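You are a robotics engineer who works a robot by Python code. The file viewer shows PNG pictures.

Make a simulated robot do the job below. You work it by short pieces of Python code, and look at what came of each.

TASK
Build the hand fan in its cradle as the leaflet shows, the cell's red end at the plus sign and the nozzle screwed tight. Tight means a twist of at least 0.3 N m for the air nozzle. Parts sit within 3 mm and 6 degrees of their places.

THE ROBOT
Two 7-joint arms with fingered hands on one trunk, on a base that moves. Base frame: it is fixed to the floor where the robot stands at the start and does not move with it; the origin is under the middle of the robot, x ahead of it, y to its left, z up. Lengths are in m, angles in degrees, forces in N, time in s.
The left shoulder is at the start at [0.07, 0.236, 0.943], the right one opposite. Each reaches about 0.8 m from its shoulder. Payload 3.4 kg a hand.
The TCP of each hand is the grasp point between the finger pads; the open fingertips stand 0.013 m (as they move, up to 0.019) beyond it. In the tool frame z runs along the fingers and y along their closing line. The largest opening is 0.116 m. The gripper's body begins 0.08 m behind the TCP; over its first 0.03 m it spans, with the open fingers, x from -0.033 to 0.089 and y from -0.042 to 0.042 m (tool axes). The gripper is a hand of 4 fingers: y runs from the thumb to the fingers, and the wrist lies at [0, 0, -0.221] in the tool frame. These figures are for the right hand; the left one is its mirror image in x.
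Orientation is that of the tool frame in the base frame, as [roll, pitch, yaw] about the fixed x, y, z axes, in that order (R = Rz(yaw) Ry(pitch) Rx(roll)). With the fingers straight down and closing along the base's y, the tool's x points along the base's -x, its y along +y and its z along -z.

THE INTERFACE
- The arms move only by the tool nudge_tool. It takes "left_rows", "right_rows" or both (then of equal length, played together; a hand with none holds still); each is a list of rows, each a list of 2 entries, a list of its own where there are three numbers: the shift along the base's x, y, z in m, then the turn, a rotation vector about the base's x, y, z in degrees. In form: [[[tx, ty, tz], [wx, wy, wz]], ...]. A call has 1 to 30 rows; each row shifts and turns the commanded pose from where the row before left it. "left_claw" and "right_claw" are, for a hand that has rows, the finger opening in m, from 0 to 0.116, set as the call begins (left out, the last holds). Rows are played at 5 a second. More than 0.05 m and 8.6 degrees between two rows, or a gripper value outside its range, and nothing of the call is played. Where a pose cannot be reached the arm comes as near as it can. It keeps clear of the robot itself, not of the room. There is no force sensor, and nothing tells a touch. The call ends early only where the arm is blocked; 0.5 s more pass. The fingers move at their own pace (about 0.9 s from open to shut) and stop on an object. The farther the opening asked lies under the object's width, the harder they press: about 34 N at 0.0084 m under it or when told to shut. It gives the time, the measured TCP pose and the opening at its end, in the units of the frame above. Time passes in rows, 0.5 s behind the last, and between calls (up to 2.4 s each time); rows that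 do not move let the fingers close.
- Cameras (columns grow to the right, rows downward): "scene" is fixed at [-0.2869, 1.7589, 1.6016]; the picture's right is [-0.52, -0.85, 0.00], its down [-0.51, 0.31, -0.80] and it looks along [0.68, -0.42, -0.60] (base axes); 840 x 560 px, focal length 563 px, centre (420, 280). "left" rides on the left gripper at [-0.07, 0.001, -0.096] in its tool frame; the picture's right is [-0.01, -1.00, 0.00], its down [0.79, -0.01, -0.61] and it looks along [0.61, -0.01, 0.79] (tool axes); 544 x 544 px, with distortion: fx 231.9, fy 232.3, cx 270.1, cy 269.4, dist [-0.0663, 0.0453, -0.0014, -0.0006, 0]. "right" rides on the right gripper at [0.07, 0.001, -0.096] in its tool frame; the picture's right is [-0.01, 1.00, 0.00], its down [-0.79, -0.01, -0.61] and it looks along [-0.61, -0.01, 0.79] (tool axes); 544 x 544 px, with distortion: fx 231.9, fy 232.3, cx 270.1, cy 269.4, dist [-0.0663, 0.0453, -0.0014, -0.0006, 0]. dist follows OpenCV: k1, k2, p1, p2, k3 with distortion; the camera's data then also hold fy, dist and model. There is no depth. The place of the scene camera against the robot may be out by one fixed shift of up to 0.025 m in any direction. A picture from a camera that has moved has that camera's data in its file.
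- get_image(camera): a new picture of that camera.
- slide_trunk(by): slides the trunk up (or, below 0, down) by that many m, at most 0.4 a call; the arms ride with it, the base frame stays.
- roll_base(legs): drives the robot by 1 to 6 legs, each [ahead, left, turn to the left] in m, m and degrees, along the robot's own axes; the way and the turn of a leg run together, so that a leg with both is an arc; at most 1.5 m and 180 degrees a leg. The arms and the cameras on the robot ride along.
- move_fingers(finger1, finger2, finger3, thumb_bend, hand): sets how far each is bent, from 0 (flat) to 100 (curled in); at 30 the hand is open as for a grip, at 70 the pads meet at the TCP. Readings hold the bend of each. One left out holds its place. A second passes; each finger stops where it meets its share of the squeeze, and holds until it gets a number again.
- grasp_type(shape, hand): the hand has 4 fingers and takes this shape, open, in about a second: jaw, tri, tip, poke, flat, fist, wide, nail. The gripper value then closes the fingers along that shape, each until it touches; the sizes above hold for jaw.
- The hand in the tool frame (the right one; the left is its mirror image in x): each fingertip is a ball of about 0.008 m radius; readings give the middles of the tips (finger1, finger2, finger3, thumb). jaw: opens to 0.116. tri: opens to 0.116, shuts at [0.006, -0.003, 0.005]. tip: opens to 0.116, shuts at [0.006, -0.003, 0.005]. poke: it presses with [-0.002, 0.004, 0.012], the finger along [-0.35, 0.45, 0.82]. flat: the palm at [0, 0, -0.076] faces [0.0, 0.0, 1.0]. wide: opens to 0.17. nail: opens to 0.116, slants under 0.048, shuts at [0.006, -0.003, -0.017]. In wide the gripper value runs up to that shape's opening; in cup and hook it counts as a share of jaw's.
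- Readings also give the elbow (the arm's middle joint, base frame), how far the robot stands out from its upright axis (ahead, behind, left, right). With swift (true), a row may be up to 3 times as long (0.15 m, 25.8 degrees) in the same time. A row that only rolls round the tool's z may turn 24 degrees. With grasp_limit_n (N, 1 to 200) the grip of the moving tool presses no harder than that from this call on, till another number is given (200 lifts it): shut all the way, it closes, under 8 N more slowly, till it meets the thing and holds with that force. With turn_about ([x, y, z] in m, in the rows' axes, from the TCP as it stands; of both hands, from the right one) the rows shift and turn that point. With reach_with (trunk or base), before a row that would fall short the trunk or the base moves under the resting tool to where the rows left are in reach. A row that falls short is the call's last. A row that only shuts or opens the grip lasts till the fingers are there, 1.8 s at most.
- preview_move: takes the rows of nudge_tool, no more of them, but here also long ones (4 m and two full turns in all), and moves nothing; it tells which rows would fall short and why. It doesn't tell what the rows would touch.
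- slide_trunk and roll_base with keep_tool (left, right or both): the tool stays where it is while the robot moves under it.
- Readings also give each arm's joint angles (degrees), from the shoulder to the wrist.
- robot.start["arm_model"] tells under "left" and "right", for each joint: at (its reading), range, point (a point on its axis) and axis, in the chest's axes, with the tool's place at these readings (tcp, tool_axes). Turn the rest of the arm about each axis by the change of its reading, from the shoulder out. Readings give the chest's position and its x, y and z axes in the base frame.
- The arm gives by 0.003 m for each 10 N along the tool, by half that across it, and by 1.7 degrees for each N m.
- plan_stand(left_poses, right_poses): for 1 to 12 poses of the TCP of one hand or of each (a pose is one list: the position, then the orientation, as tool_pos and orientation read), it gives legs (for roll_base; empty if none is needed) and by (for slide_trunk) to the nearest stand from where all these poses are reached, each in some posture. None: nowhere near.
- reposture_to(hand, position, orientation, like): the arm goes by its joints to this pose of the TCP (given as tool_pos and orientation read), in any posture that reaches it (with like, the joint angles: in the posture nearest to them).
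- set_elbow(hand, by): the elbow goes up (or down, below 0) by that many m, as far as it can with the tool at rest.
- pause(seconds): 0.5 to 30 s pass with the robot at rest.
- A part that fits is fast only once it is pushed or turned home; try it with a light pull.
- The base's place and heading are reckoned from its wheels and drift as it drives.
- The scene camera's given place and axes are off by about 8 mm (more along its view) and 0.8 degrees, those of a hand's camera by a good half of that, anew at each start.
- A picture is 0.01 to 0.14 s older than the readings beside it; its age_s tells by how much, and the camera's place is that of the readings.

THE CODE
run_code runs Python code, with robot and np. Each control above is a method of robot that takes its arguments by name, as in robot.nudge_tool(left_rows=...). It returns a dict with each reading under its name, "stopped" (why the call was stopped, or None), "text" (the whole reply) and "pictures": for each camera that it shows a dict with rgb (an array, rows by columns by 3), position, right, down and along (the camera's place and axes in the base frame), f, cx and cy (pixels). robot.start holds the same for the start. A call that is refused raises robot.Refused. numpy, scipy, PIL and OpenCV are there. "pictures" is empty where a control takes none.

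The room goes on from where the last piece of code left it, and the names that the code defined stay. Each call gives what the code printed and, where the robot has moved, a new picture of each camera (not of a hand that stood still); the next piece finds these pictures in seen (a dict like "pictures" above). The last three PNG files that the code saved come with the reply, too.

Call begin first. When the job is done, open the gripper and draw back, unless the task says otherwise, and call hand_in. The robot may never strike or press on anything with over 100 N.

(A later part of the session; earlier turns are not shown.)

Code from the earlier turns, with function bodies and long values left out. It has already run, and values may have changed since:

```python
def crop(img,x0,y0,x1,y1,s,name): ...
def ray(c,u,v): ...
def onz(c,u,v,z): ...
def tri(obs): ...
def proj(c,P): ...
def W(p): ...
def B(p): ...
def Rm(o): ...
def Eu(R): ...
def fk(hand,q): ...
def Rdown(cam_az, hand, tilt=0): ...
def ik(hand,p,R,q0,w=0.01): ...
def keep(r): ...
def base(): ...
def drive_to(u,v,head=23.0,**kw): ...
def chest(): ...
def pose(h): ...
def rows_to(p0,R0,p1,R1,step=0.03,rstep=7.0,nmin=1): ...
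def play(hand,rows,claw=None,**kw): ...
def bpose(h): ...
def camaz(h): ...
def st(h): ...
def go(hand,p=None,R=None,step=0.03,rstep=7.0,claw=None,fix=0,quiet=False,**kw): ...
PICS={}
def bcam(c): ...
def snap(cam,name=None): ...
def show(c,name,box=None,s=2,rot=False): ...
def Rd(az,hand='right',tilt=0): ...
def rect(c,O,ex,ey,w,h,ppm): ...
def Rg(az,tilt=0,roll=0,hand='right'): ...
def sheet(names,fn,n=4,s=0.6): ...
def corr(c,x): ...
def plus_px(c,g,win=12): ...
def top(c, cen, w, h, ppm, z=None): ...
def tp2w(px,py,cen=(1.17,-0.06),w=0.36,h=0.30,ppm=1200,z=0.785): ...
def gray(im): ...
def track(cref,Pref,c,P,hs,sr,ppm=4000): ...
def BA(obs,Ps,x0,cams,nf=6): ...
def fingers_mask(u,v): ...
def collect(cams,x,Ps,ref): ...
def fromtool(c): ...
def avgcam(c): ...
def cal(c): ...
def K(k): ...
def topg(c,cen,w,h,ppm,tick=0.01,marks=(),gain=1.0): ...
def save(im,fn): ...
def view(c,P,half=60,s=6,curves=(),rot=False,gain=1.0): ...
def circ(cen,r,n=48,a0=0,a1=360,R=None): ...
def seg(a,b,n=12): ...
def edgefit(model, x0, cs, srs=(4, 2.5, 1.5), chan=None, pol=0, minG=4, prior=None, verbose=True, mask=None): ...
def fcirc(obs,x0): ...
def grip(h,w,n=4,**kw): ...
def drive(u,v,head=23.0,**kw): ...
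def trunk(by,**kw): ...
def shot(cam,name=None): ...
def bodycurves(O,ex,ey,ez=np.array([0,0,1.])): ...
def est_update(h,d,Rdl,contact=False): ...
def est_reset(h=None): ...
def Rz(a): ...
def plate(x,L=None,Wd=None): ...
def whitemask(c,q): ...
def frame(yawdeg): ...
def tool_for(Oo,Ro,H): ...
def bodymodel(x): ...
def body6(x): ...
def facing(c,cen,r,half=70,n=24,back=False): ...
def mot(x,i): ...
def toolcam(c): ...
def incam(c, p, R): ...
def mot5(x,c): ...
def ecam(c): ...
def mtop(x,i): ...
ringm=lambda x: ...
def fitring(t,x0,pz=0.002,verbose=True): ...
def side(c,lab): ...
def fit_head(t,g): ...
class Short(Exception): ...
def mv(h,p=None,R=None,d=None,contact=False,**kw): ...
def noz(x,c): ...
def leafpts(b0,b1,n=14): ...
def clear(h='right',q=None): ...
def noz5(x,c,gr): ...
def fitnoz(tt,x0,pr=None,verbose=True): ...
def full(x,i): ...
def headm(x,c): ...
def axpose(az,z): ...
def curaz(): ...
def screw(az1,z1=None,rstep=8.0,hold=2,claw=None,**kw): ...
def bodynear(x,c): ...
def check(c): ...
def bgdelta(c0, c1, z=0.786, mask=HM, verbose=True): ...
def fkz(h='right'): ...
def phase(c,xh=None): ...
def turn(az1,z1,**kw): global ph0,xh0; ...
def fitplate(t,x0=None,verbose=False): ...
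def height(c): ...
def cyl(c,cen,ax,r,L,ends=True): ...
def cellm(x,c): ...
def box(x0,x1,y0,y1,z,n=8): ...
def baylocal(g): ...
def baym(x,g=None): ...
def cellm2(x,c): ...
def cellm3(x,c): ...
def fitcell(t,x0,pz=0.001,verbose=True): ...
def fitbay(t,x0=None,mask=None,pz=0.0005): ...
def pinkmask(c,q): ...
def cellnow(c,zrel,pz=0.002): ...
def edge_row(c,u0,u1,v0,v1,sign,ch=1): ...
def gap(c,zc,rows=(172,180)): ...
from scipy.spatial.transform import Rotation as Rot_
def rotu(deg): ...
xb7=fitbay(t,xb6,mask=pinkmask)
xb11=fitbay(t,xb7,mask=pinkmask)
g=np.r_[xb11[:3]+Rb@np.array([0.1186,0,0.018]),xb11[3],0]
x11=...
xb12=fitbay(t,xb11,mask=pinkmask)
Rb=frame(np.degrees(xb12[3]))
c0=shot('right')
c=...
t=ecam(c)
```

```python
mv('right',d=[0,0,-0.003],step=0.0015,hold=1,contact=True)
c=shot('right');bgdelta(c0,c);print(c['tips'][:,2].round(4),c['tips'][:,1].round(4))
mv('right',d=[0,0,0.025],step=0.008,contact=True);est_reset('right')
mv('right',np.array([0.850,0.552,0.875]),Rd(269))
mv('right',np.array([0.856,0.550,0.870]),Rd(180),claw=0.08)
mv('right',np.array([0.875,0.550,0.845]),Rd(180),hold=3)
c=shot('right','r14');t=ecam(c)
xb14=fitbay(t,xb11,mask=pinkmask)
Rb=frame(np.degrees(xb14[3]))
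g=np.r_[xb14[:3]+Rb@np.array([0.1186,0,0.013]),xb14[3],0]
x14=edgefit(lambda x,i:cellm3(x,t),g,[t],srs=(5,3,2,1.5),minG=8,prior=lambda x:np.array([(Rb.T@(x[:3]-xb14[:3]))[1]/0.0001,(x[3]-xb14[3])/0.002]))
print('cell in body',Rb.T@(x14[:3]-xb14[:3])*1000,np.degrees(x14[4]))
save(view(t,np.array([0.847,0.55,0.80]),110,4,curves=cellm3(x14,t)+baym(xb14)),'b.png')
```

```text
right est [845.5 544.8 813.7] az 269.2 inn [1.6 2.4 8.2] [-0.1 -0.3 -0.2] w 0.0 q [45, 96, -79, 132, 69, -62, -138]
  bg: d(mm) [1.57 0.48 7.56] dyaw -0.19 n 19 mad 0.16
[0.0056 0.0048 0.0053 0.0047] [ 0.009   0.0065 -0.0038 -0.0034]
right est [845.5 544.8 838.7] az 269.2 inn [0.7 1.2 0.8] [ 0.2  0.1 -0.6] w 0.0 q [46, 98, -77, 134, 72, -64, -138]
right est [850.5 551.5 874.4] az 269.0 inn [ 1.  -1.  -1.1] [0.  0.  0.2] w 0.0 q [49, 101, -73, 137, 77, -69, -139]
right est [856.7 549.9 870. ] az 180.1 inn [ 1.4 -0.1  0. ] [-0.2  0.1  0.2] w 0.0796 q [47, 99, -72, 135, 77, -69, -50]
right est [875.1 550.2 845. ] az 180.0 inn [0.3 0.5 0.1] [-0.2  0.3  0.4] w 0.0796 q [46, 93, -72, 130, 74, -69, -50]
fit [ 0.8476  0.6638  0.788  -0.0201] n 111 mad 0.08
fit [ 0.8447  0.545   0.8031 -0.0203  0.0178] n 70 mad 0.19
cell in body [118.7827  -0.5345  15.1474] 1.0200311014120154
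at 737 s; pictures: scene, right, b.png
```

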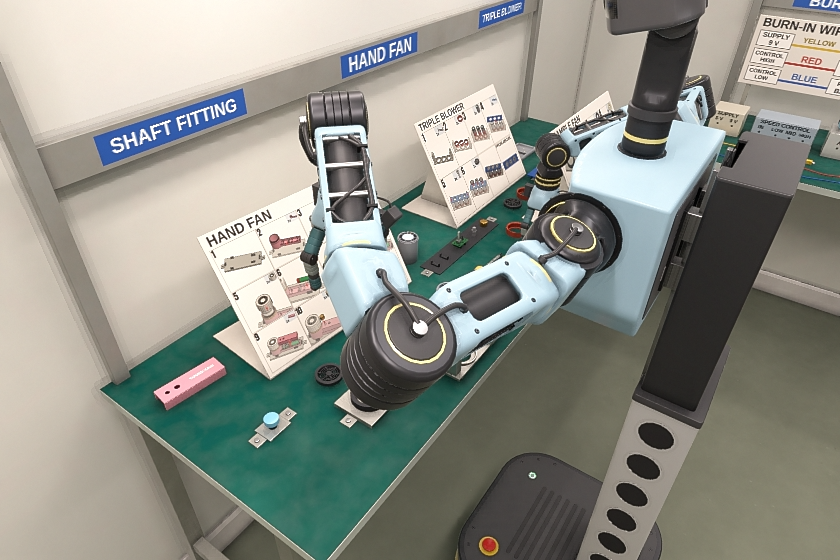

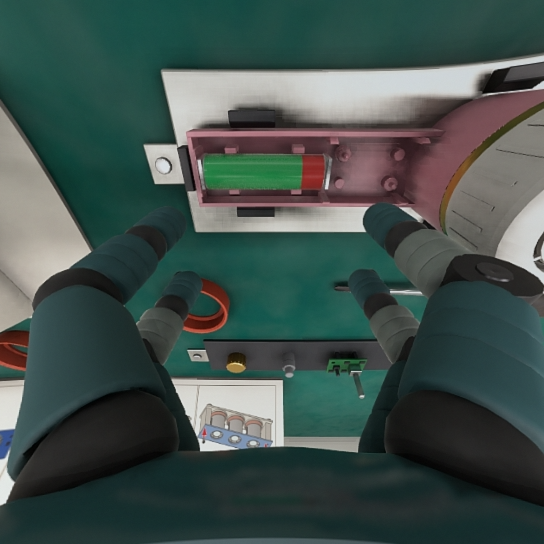

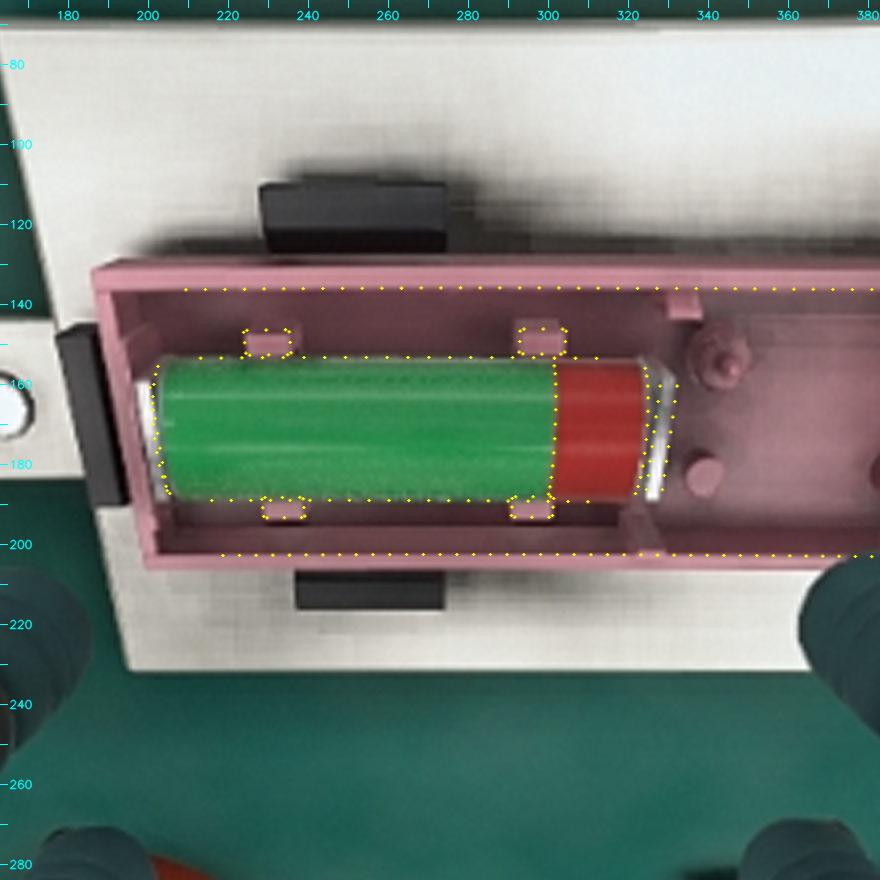

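```python
mv('right',np.array([0.848,0.550,0.845]),Rd(180,tilt=12),hold=3)
c2=shot('right','r15');t2=ecam(c2)
xb15=fitbay(t2,xb14,mask=pinkmask)
def jm(x,i):
    xb=(xb14,xb15)[i];R=frame(np.degrees(xb[3]))
    return cellm3(np.r_[xb[:3]+R@x[:3],xb[3],x[3]],(t,t2)[i])
xj=edgefit(jm,[0.1187,0,0.013,0],[t,t2],srs=(4,3,2,1.5),minG=8)
save(view(t2,np.array([0.847,0.55,0.80]),110,4,curves=jm(xj,1)+baym(xb15)),'b.png')
print(list(PICS.keys()))
```

```text
right est [847.7 550.2 845.1] az 180.0 inn [-1.2  0.6  0.4] [ 0.   0.1 -0.1] w 0.0796 q [47, 106, -84, 142, 56, -51, -42]
fit [ 0.8461  0.6644  0.7879 -0.0135] n 97 mad 0.08
fit [ 0.1187 -0.0003  0.0142  0.0149] n 127 mad 0.25
['r1', 'l1', 'lf0', 'lf1', 'lf2', 'lf3', 'mot1', 'mot2', 'tb', 'l2', 'bd0', 'bd1', 'cal0', 'cal1', 'cal2', 'cal3', 'cal4', 'cal5', 'cal6', 'cal7', 'cal8', 'cal9', 'cal10', 'cal11', 'cal12', 'cal13', 'cal14', 'jaw80', 'jaw60', 'jaw40', 'jaw20', 'jaw0', 'tip60', 'tip30', 'tip12', 'tri60', 'tri30', 'tri12', 'nail60', 'nail30', 'nail12', 'g0', 'g1', 'g2', 'cr1', 'cr2', 'cr3', 'cr4', 'cr5', 'cr6', 'cr7', 'b1', 'b2', 'b3', 'm1', 'm2', 'm3', 'm4', 'b4', 'b5', 'm5', 'm6', 'm7', 'm8', 'm9', 'm10', 'm11', 'm12', 'm13', 'rg1', 'rg2', 'rg3', 'rg4', 'rg5', 'rg6', 'rg7', 'rg8', 'rg9', 'rg10', 'rg11', 'rg12', 'n1', 'n2', 'n3', 'n4', 'n5', 'n6', 'n7', 'n8', 'n9', 'n10', 'n11', 's1_180', 's1_0', 's1_free', 's2_300', 's2_40', 's2_free', 's2_180', 'ns1', 'k1', 'k2', 'k3', 'k4', 'k5', 'k6', 'k7', 'k8', 'q1', 'q2', 'q3', 'ce1', 'ce2', 'ce3', 'ce4', 'ce5', 'ce6', 'ce7', 'ce8', 'ce9', 'ce10', 'r0', 'r2', 'r3', 'r4', 'r5', 'r6', 'r7', 'r8', 'r9', 'r10', 'r11', 'r12', 'r13', 'r14', 'r15']
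at 738 s; pictures: scene, right, b.png
```

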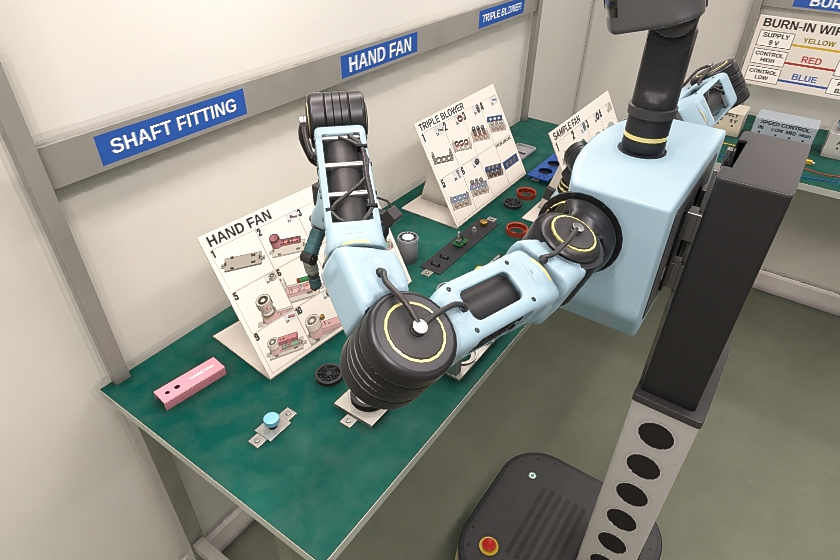

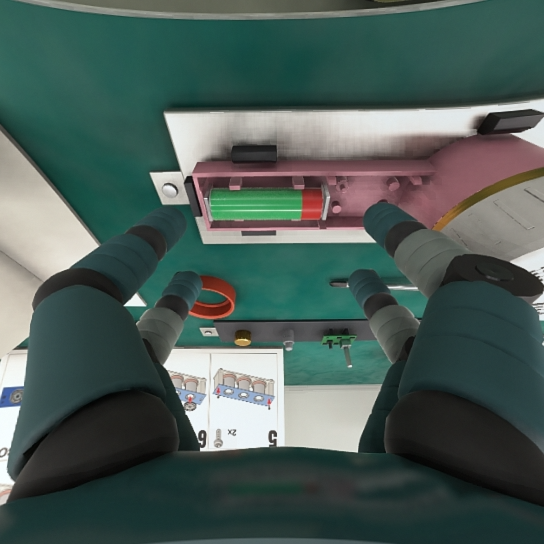

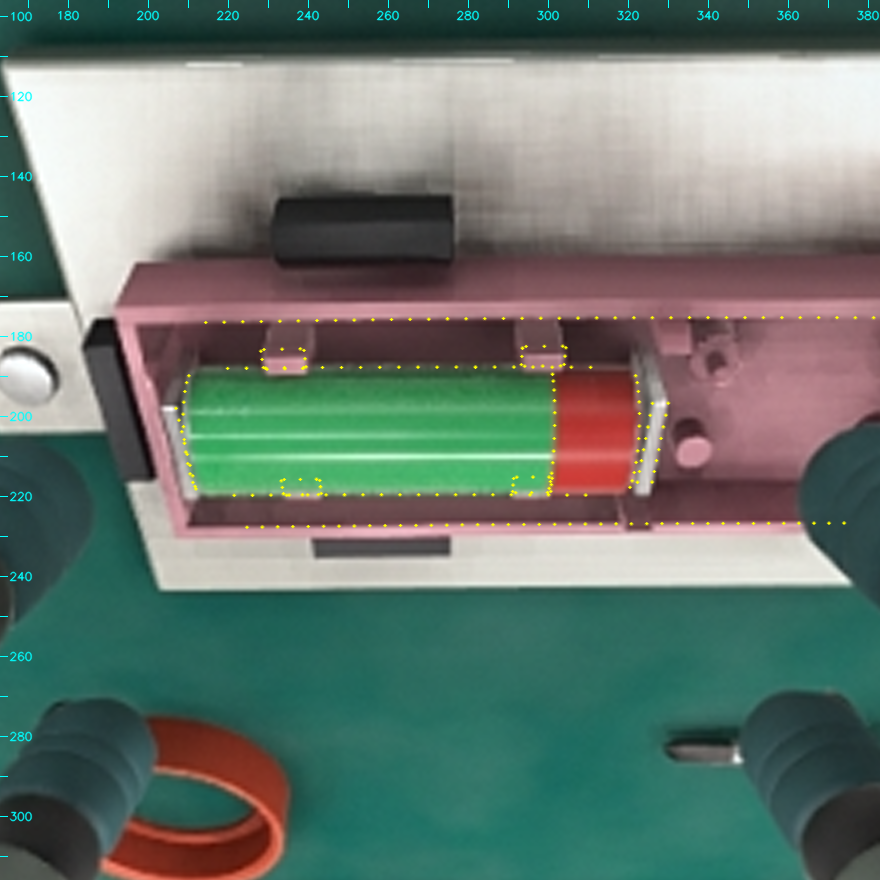

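```python
ims=[PICS[k]['rgb'] for k in ('lf0','lf1','lf2','lf3')]
save(np.vstack([np.hstack(ims[:2]),np.hstack(ims[2:])]),'a.png')
ims=[view(K(k),np.array([1.057,0.62,0.80]),50,4) for k in ('k1','k2','k3','k5','k7','r14')]
save(np.vstack([np.hstack(ims[:3]),np.hstack(ims[3:])]),'b.png')
```

```text
at 738 s; pictures: a.png, b.png
```

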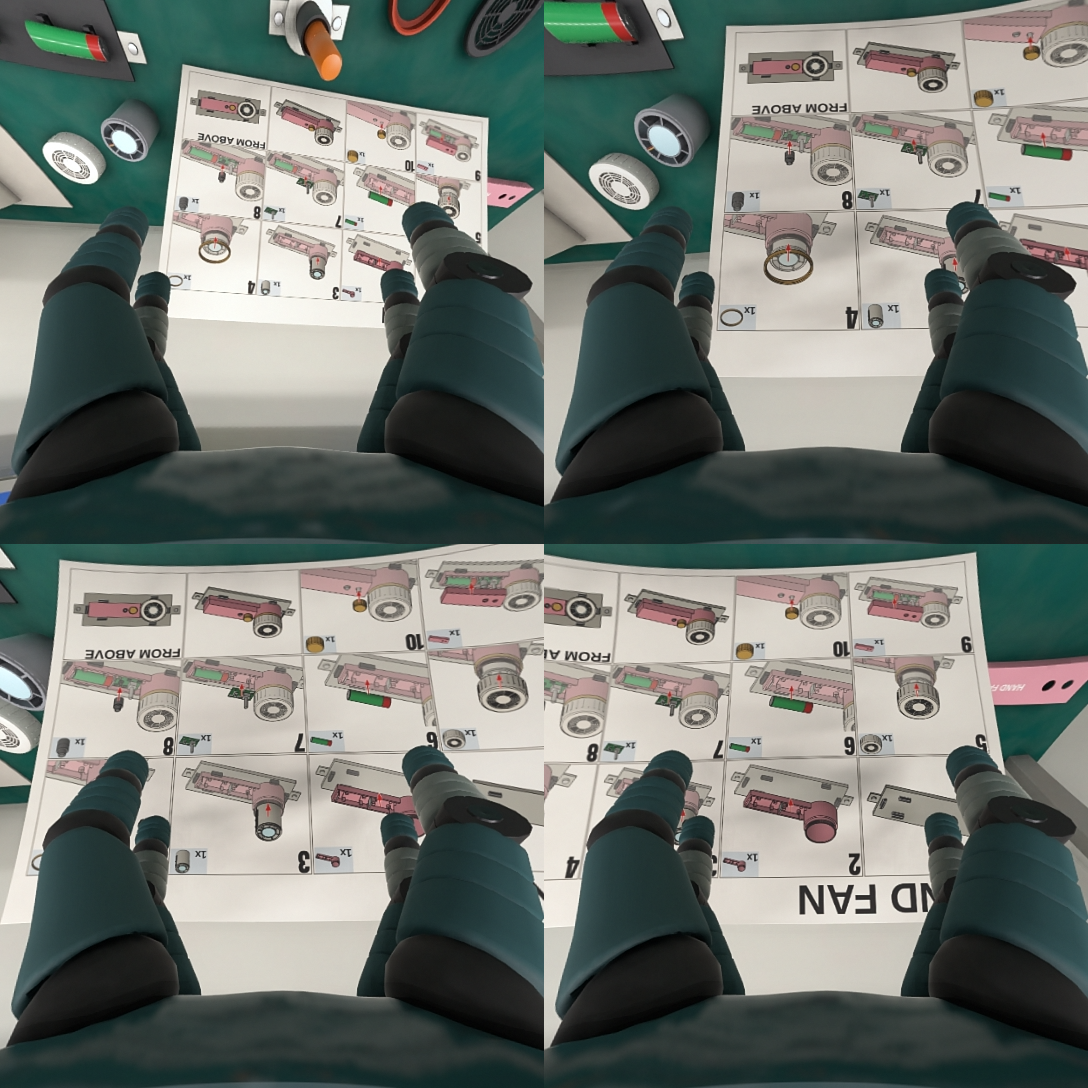

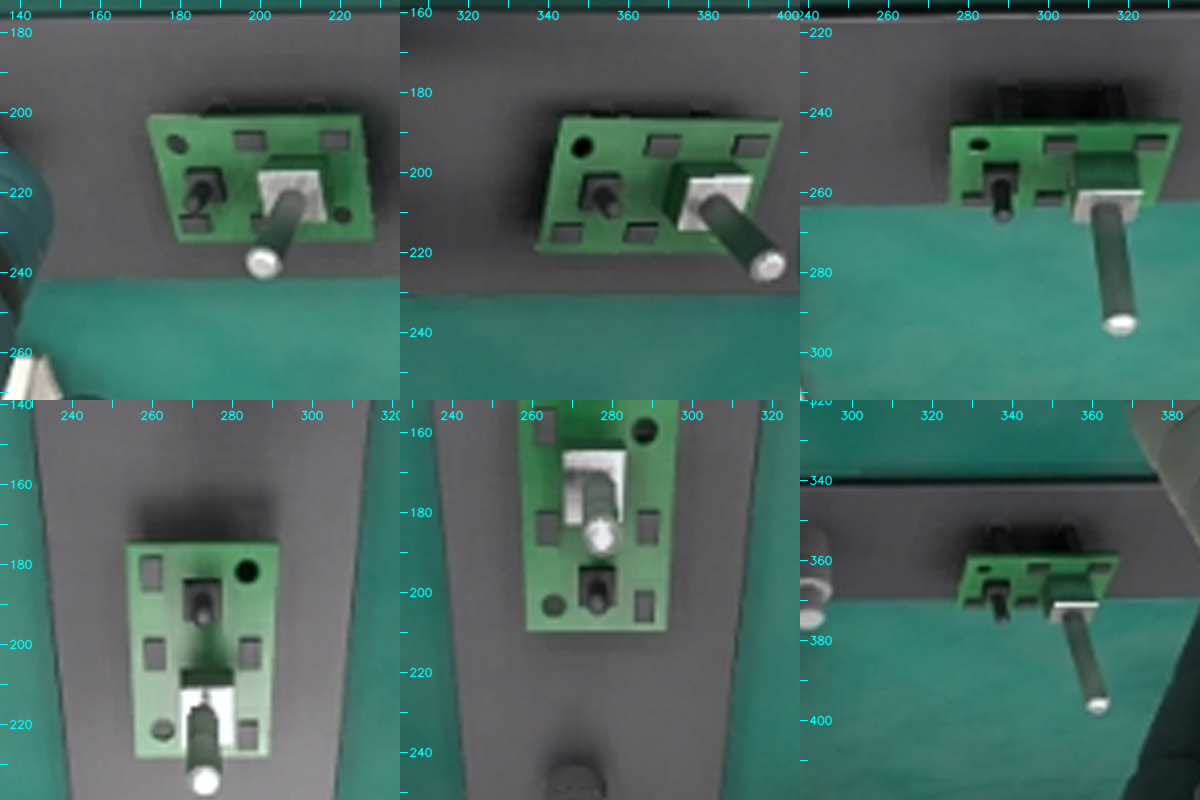

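```python
save(np.vstack([view(K('lf1'),(310,150),(125,50),5,rot=True),view(K('lf1'),(340,70),(170,45),4,rot=True)[:, :1250]]),'a.png')
save(view(K('lf2'),(200,110),(150,100),4,rot=True),'b.png')
save(view(K('lf3'),(280,70),(160,55),4,rot=True),'c.png')
```

```text
at 738 s; pictures: a.png, b.png, c.png
```

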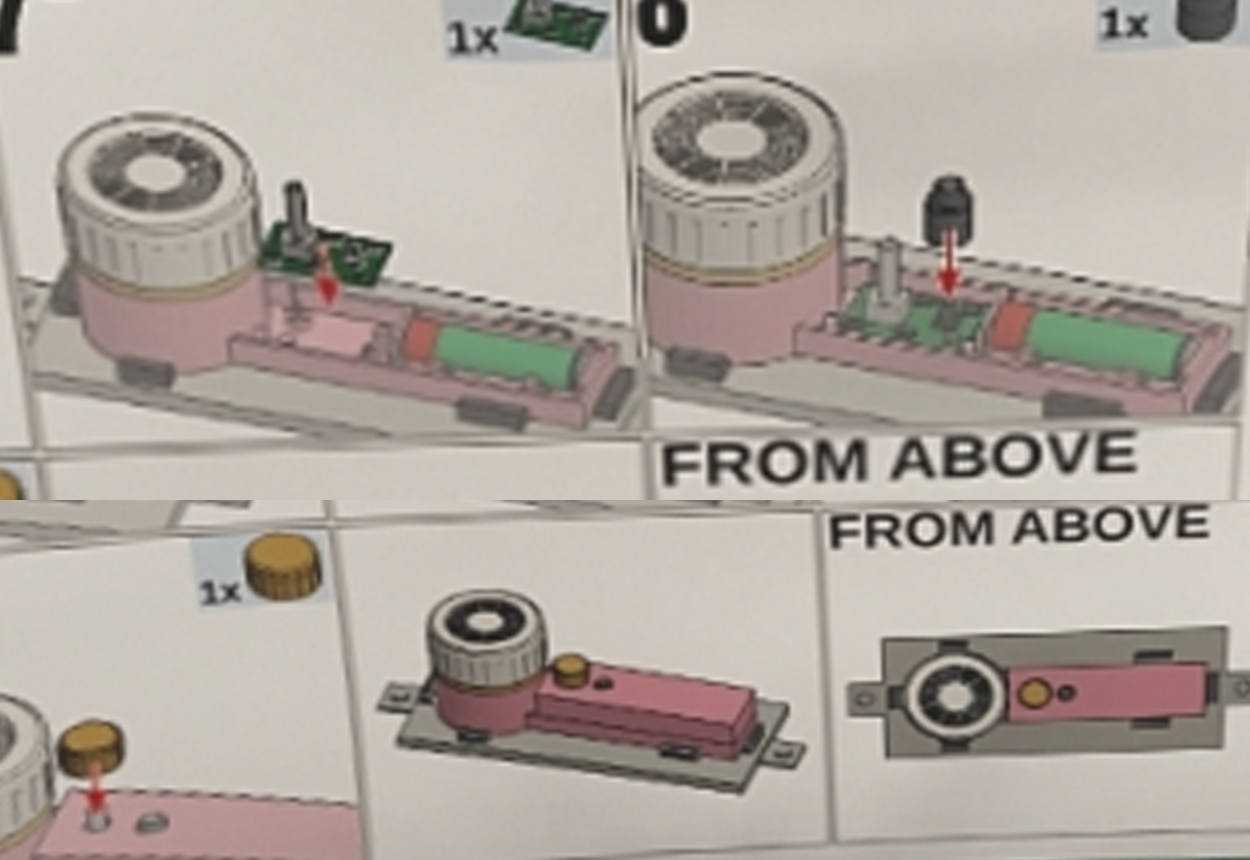

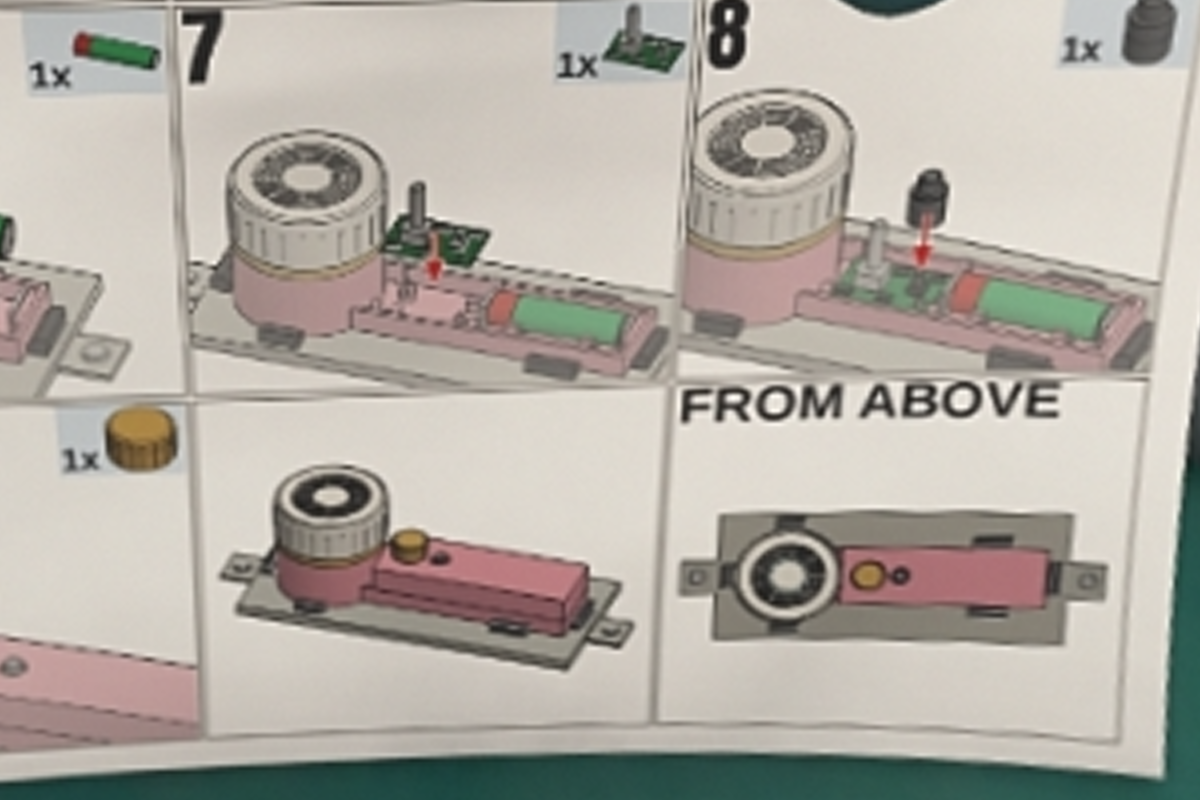

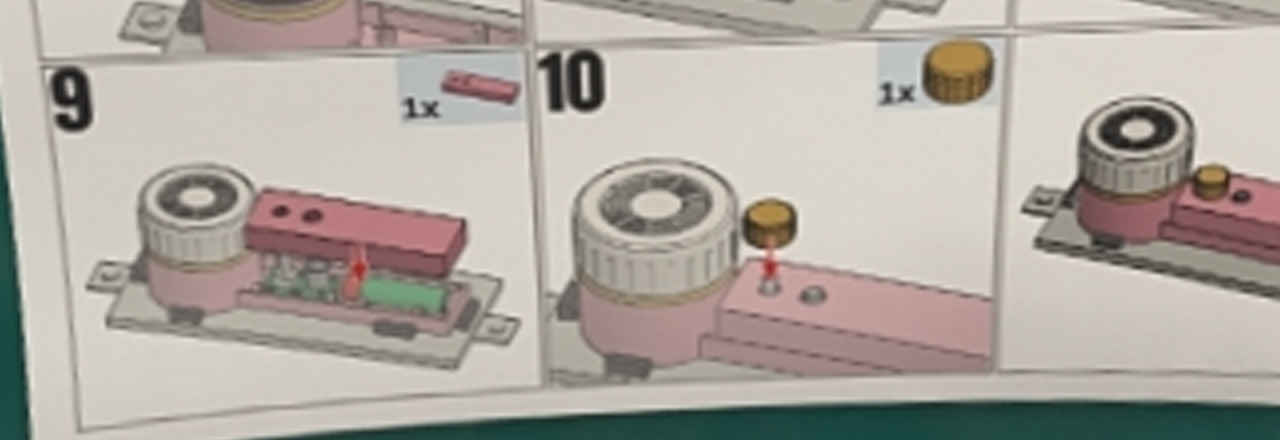

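```python
k1,k2,k3,k5,k7=[K(k) for k in ('k1','k2','k3','k5','k7')]
for n,l in dict(
 c_near_m=[(k1,172.5,200.7),(k2,343.5,186),(k3,276,243),(k5,291.5,174.7)],
 c_near_p=[(k1,225.7,200.5),(k2,398,187.2),(k3,333.2,242.2),(k5,289.5,228.2)],
 c_far_m=[(k1,180,232.2),(k2,337.2,219.5),(k5,253.7,174.7)],
 c_far_p=[(k1,228.2,231.5),(k5,256,228.2)],
 shaft=[(k1,200.7,237.7),(k2,395,223.2),(k3,318.2,292.7),(k5,273,233.7)],
 stem=[(k1,183.7,223.5),(k2,356,209),(k3,289,265.2),(k5,273,193.2)],
 h1=[(k1,179.2,208),(k2,348.5,193.7),(k3,282.7,248.2),(k5,283.5,181.7)],
 h2=[(k1,220.5,225.7),(k5,262.5,221.5)],
 pot_nm=[(k1,199.5,214.7),(k2,374.7,201.5),(k3,306.7,259.7)],
 pot_np=[(k1,214.7,214.7),(k2,391,200.7),(k3,323.5,259.7)],
 ).items(): print(n,tri(l))
```

```text
c_near_m (array([1.0425, 0.6117, 0.7931]), [0.00052443639009756, 0.00047461579583961584, 0.00044679718206659116, 0.0004421759675915262])
c_near_p (array([1.0433, 0.6537, 0.7931]), [0.00029484092101377733, 0.0007652932653792236, 0.000689660954182394, 0.0007787778429063503])
c_far_m (array([1.0694, 0.6109, 0.7947]), [0.0001443846068691909, 9.040070306292308e-05, 0.00011398720203146906])
c_far_p (array([1.0699, 0.6526, 0.7949]), [0.0005300543061650526, 0.0005300543061648321])
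shaft (array([1.0565, 0.6401, 0.8272]), [0.0005988398176379108, 0.00048121282854154116, 0.0006049755022076775, 0.00020266969428872926])
stem (array([1.0562, 0.6208, 0.8041]), [0.0006709187232839228, 0.00029066017253220417, 0.0007325557390578479, 0.00041213728089933485])
h1 (array([1.0481, 0.6162, 0.794 ]), [0.0007600978230563242, 0.0004296858226459278, 0.0006097192621157627, 0.0004465620801849666])
h2 (array([1.0644, 0.6468, 0.7948]), [0.0005222657258983512, 0.0005222657258985725])
pot_nm (array([1.0507, 0.6338, 0.8027]), [0.0004829139741347158, 0.0007146914543871149, 0.0002740970047947491])
pot_np (array([1.0504, 0.6459, 0.8032]), [0.00026016059473541104, 0.00031468384888299077, 0.00027071831008191715])
at 738 s; pictures: none, as the robot has not moved
```

```python
mv('right',np.array([0.87,0.56,0.89]),Rd(180))
mv('right',np.array([1.00,0.60,0.89]),Rd(200),claw=0.05);clear()
mv('right',np.array([1.066,0.632,0.85]),Rd(180),hold=3);clear()
c=shot('right','bo1')
mv('right',np.array([1.0565,0.621,0.86]),Rd(270),hold=3);clear()
c2=shot('right','bo2')
save(view(ecam(c),np.array([1.0563,0.632,0.80]),60,7),'a.png')
save(view(ecam(c2),np.array([1.0563,0.632,0.80]),60,7),'b.png')
```

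```text
right est [869.9 560.  889.9] az 180.1 inn [-0.4  0.1 -0.2] [-0.  -0.   0.3] w 0.0796 q [53, 96, -72, 135, 79, -74, -50]
right est [1000.1  599.5  889.8] az 200.0 inn [ 0.2 -1.4 -0.7] [-0.   0.3  0.1] w 0.05 q [59, 66, -67, 108, 77, -88, -70]
  clear: upper 151(SF), fore 92(SF), hand 144(TB), cam 135(SF) elbow [0.749 0.426 1.128]
right est [1066.3  632.3  850.1] az 180.0 inn [1.  0.9 0.3] [-0.2 -0.1  0.1] w 0.0502 q [61, 50, -71, 89, 72, -86, -54]
  clear: upper 100(SF), fore 82(SF), hand 82(TB), cam 174(TB) elbow [0.805 0.473 1.1  ]
right est [1056.5  621.4  859.6] az 270.1 inn [-0.   0.8 -0.8] [ 0.2 -0.1  0.2] w 0.0502 q [64, 54, -75, 93, 75, -84, -143]
  clear: upper 109(SF), fore 80(SF), hand 89(TB), cam 111(TB) elbow [0.797 0.459 1.116]
at 745 s; pictures: scene, right, a.png, b.png
```

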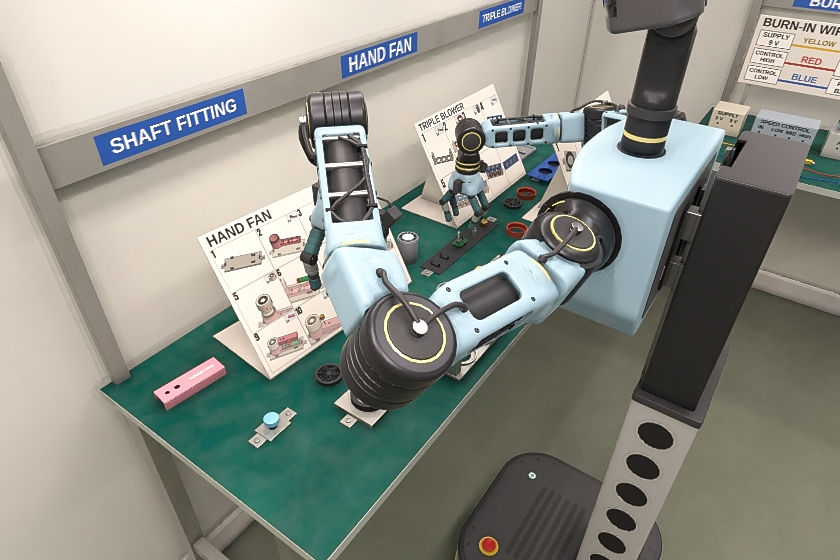

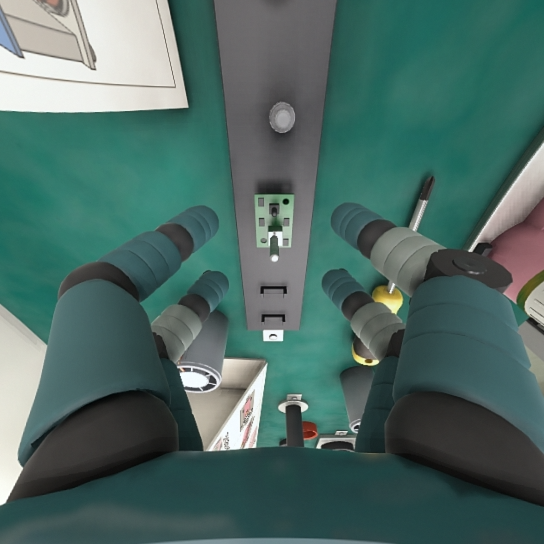

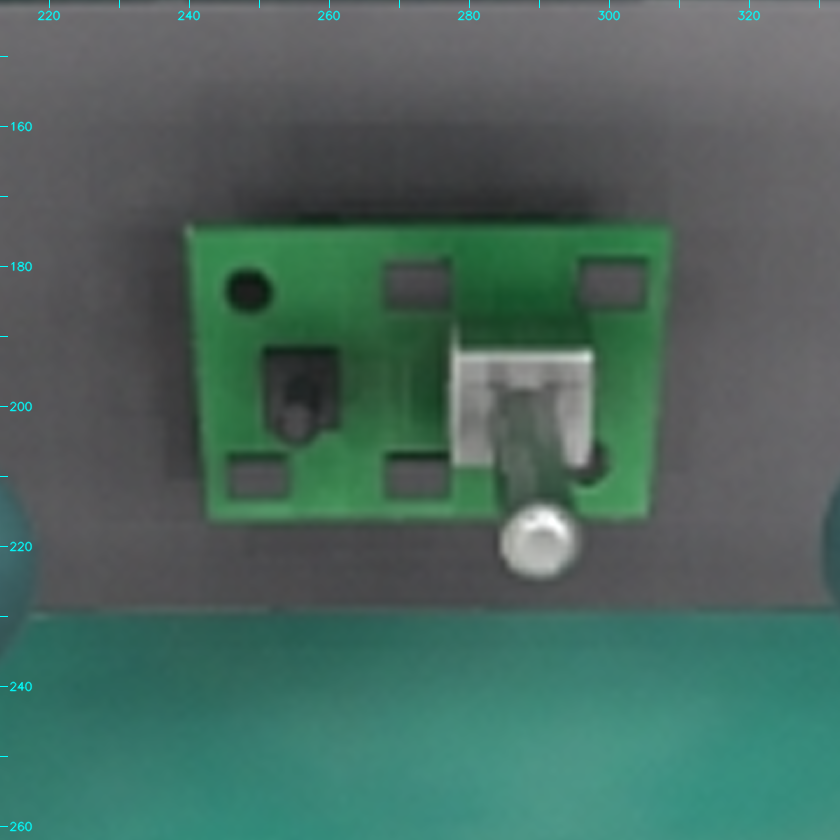

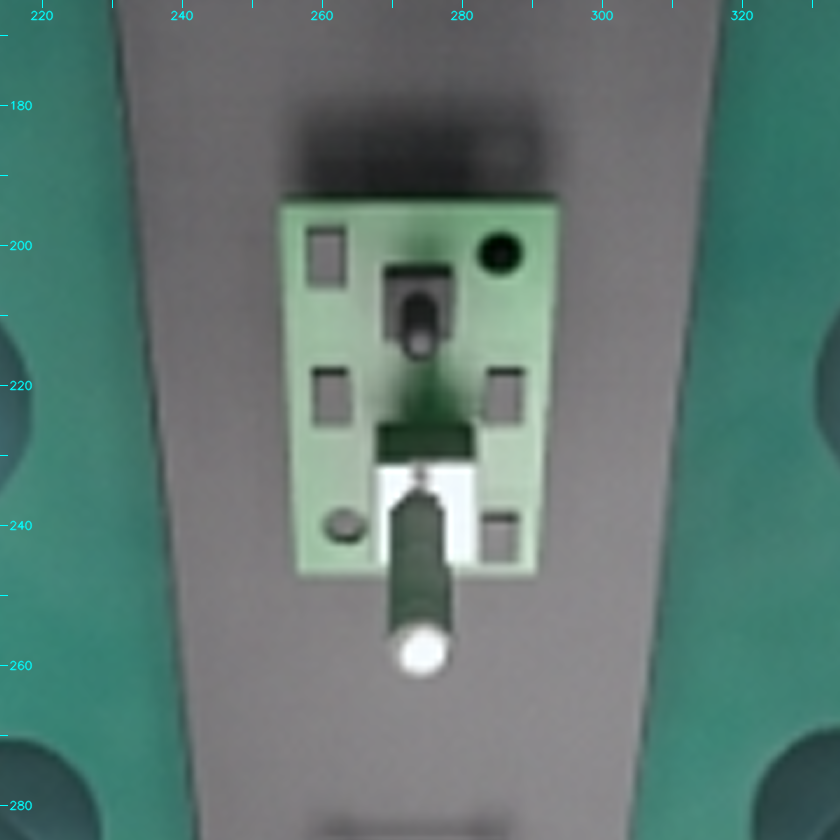

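```python
BG=dict(L=.021,Wd=.0135,hx=.0154,hy=.008,hr=.0022,px=-.008,pl=.006,pw=.005,ph=.009,sh=.033,sr=.003,wx=.0114,wl=.0033,wh=.004,th=.010)
def boardlocal(g,camloc,parts='ohpsw'):
    out=[]
    if 'o' in parts: out+=box(-g['L'],g['L'],-g['Wd'],g['Wd'],0,n=8)
    if 'h' in parts: out+=[circ([g['hx'],-g['hy'],0],g['hr'],16)]
    if 'H' in parts: out+=[circ([-g['hx'],g['hy'],0],g['hr'],16)]
    if 'p' in parts: out+=box(g['px']-g['pl'],g['px']+g['pl'],-g['pw'],g['pw'],g['ph'],n=10)
    if 's' in parts: out+=[circ([g['px'],0,g['sh']],g['sr'],20)]
    if 'c' in parts: out+=cyl(dict(position=camloc),np.array([g['px'],0,0.022]),[0,0,1],g['sr'],0.018,False)
    if 'w' in parts: out+=box(g['wx']-g['wl'],g['wx']+g['wl'],-g['wl'],g['wl'],g['wh'],n=12)
    if 't' in parts: out+=[circ([g['wx'],0,g['th']],0.0017,10)]
    return out
def poseR(x): 
    R=frame(np.degrees(x[3]))
    return R if len(x)<6 else R@Rot_.from_rotvec([x[4],x[5],0]).as_matrix()
def boardm(x,c,g=None,parts='ohpsw'):
    g=BG if g is None else g;R=poseR(x);o=np.array(x[:3])
    return [o+cu@R.T for cu in boardlocal(g,R.T@(c['position']-o),parts)]
cs=[ecam(K(k)) for k in ('bo1','bo2','k1','k2','k3','k5','k7')]
keys=list(BG);n=len(keys)
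def mm(x,i):
    g=dict(zip(keys,x[4:4+n]));o=x[4+n+3*i:7+n+3*i]
    return boardm(np.r_[x[:3]+o,x[3]],cs[i],g,'ohpswt'+('H' if i in(1,2,5,6) else ''))
x0=np.r_[1.0563,0.6322,0.794,0.0,[BG[k] for k in keys],np.zeros(3*len(cs))]
xf=edgefit(mm,x0,cs,srs=(2.5,1.5,1.2),minG=8,prior=lambda x:np.r_[x[4+n:]/0.001],verbose=False)
print(xf[:4],{k:round(v*1000,2) for k,v in zip(keys,xf[4:4+n])});print((xf[4+n:].reshape(-1,3)*1000).round(1))
ims=[view(cs[i],np.array([1.0563,0.632,0.803]),45,5,curves=mm(xf,i)) for i in (0,1,2,4,5,6)]
save(np.vstack([np.hstack(ims[:3]),np.hstack(ims[3:])]),'b.png')
```

```text
Traceback (most recent call last):
  File "code117", line 25, in <module>
    xf=edgefit(mm,x0,cs,srs=(2.5,1.5,1.2),minG=8,prior=lambda x:np.r_[x[4+n:]/0.001],verbose=False)
  File "code23", line 38, in edgefit
    s=least_squares(f,x,loss='cauchy',f_scale=0.5,x_scale=1e-3);x=s.x
  File "code23", line 35, in f
    out.append(((proj(cs[i],cache[i][j])-m)*n).sum(1)[ok])
                 ~~~~~~~~~~~~~~~~~~~~~~~^~
ValueError: operands could not be broadcast together with shapes (20,2) (21,2)
at 745 s; pictures: none, as the robot has not moved
```

```python
def boxn(x0,x1,y0,y1,z,nx,ny):
    a,b,c_,d=[x0,y0,z],[x1,y0,z],[x1,y1,z],[x0,y1,z]
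    return [seg(a,b,nx),seg(b,c_,ny),seg(c_,d,nx),seg(d,a,ny)]
def boardlocal(g,camloc,parts='ohpsw'):
    out=[]
    if 'o' in parts: out+=boxn(-g['L'],g['L'],-g['Wd'],g['Wd'],0,20,14)
    if 'h' in parts: out+=[circ([g['hx'],-g['hy'],0],g['hr'],16)]
    if 'H' in parts: out+=[circ([-g['hx'],g['hy'],0],g['hr'],16)]
    if 'p' in parts: out+=boxn(g['px']-g['pl'],g['px']+g['pl'],-g['pw'],g['pw'],g['ph'],7,7)
    if 's' in parts: out+=[circ([g['px'],0,g['sh']],g['sr'],20)]
    if 'c' in parts: out+=cyl(dict(position=camloc),np.array([g['px'],0,0.022]),[0,0,1],g['sr'],0.018,False)
    if 'w' in parts: out+=boxn(g['wx']-g['wl'],g['wx']+g['wl'],-g['wl'],g['wl'],g['wh'],5,5)
    if 't' in parts: out+=[circ([g['wx'],0,g['th']],0.0017,10)]
    return out
xf=edgefit(mm,x0,cs,srs=(2.5,1.5,1.2),minG=8,prior=lambda x:np.r_[x[4+n:]/0.001],verbose=False)
print(xf[:4],{k:round(v*1000,2) for k,v in zip(keys,xf[4:4+n])});print((xf[4+n:].reshape(-1,3)*1000).round(1))
ims=[view(cs[i],np.array([1.0563,0.632,0.803]),45,5,curves=mm(xf,i)) for i in (0,1,2,4,5,6)]
save(np.vstack([np.hstack(ims[:3]),np.hstack(ims[3:])]),'b.png')
```

```text
[ 1.0559  0.6324  0.795  -0.0177] {'L': np.float64(20.93), 'Wd': np.float64(13.42), 'hx': np.float64(15.68), 'hy': np.float64(7.99), 'hr': np.float64(2.01), 'px': np.float64(-8.05), 'pl': np.float64(5.93), 'pw': np.float64(5.92), 'ph': np.float64(9.05), 'sh': np.float64(33.15), 'sr': np.float64(2.51), 'wx': np.float64(11.39), 'wl': np.float64(3.6), 'wh': np.float64(0.84), 'th': np.float64(11.29)}
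[[-1.2  0.2  0. ]
 [ 0.7  0.2 -0.1]
 [-1.4 -0.6  1.6]
 [ 0.1 -0.3  1.5]
 [-1.4 -0.5  0.3]
 [-0.   0.5 -0.3]
 [ 1.1  0.1 -0.3]]
at 745 s; pictures: b.png
```

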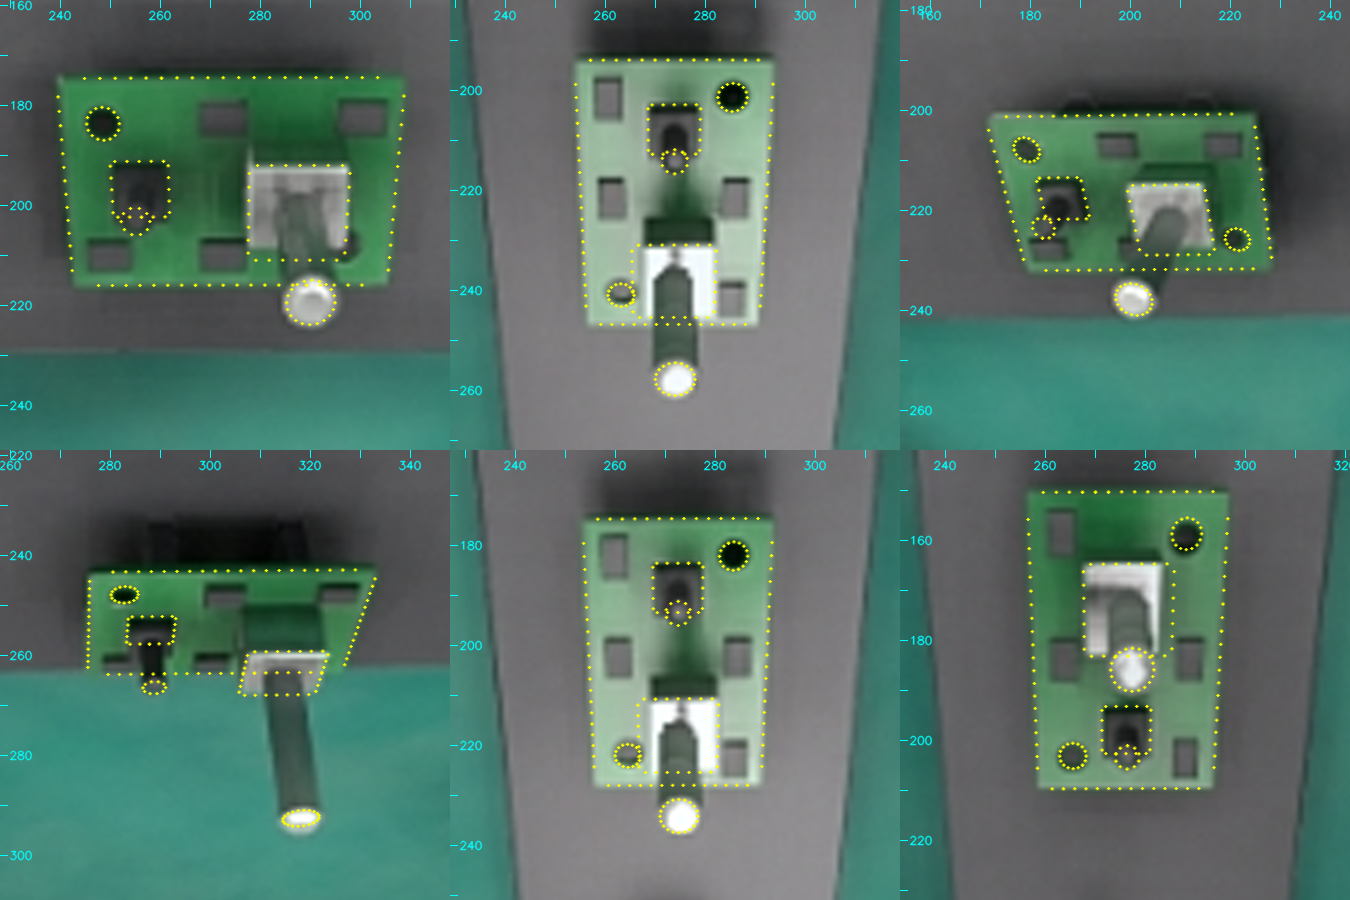

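```python
BG.update(L=.021,Wd=.0134,hx=.0156,hy=.008,hr=.002,px=-.008,sh=.0331,sr=.0026,wx=.0114)
xbo=np.array([1.0566,0.6326,0.795,-0.0177])
mv('right',np.array([1.0567,0.6216,0.845]),Rd(269),claw=0.028,grasp_limit_n=12)
mv('right',np.array([1.0567,0.6216,0.8245]),Rd(269),step=0.01,hold=3)
c=shot('right','bo3');t=ecam(c);print(c['tips'])
x=edgefit(lambda x,i:boardm(x,t,parts='ohHsc'),xbo,[t],srs=(3,2,1.2),minG=8,prior=lambda x:np.array([(x[2]-0.795)/0.0005]))
sh=x[:3]+poseR(x)@np.array([-0.008,0,0.024]);print('shaft in tool',c['eR'].T@(sh-c['ep'])*1000,'yaw',np.degrees(x[3]))
save(view(t,np.array([1.0563,0.632,0.803]),70,6,curves=boardm(x,t,parts='ohHsc')),'b.png')
```

```text
right est [1057.   621.4  844.9] az 269.0 inn [ 0.8 -0.8 -0.4] [0.  0.4 0.1] w 0.0327 q [63, 53, -75, 91, 74, -83, -143]
right est [1056.6  621.6  824.4] az 269.0 inn [-0.4 -0.1 -0.2] [ 0.2 -0.  -0.3] w 0.0274 q [61, 52, -76, 89, 73, -80, -143]
[[ 0.0202  0.0217  0.0051]
 [-0.0188  0.0218  0.0045]
 [-0.0189 -0.0214  0.0045]
 [ 0.0192 -0.0218  0.0052]]
fit [ 1.0564  0.6324  0.7946 -0.0125] n 141 mad 0.30
shaft in tool [-18.8595   0.384    5.8483] yaw -0.7151910695660615
at 747 s; pictures: scene, right, b.png
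```

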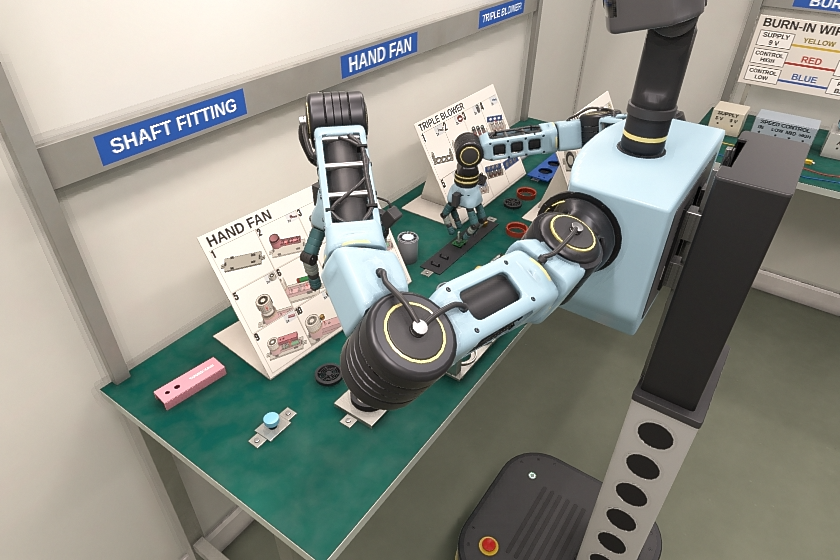

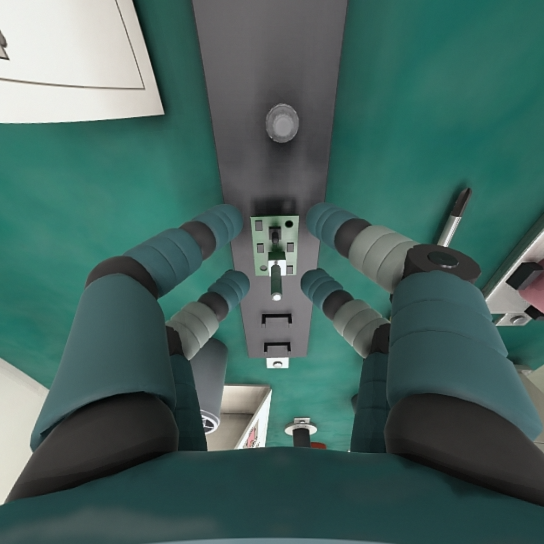

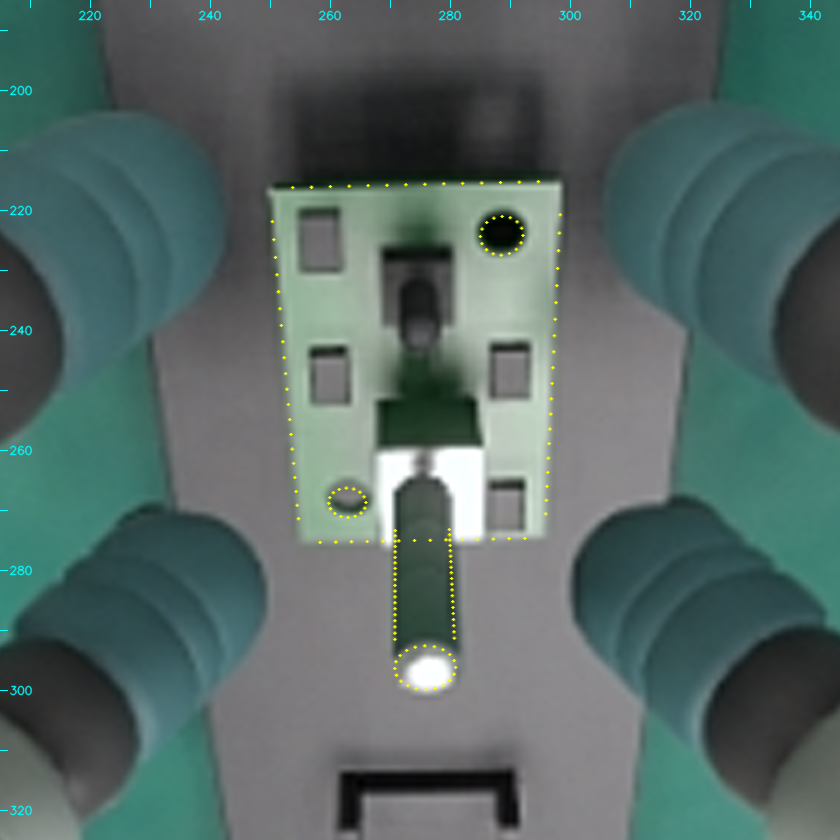

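```python
r=robot.move_fingers(finger2=76,finger3=76,hand='right');keep(r)
print(r['right_bend'],r['right_fingertips'],r['right_gripper_width'])
r=robot.pause(seconds=1.0);keep(r)
print(r['right_bend'],r['right_fingertips'],r['right_gripper_width'])
c=shot('right','bo4');t=ecam(c)
x=edgefit(lambda x,i:boardm(x,t,parts='oh'),np.r_[x[:4],0,0],[t],srs=(3,2,1.2),minG=8,prior=lambda x:np.array([(x[2]-0.795)/0.0005,x[4]/0.02,x[5]/0.02]))
sh=x[:3]+poseR(x)@np.array([-0.008,0,0.024]);print('shaft in tool',c['eR'].T@(sh-c['ep'])*1000,'yaw',np.degrees(x[3:]))
save(view(t,np.array([1.0563,0.632,0.803]),70,6,curves=boardm(x,t,parts='ohHsc')),'b.png')
```

```text
[60.0, 70.0, 70.0, 60.0] [[0.0202, 0.0217, 0.0051], [-0.0192, 0.0096, 0.0026], [-0.019, -0.0097, 0.0022], [0.0192, -0.0218, 0.0052]] 0.029
[60.0, 70.0, 70.0, 60.0] [[0.0202, 0.0217, 0.0051], [-0.0189, 0.0095, 0.001], [-0.019, -0.0097, 0.0022], [0.0192, -0.0218, 0.0052]] 0.029
fit [ 1.0567  0.6336  0.7938 -0.0207  0.0056  0.0013] n 71 mad 0.14
shaft in tool [-19.9602   0.2243   6.6562] yaw [-1.1879  0.3204  0.0726]
at 749 s; pictures: scene, b.png
```

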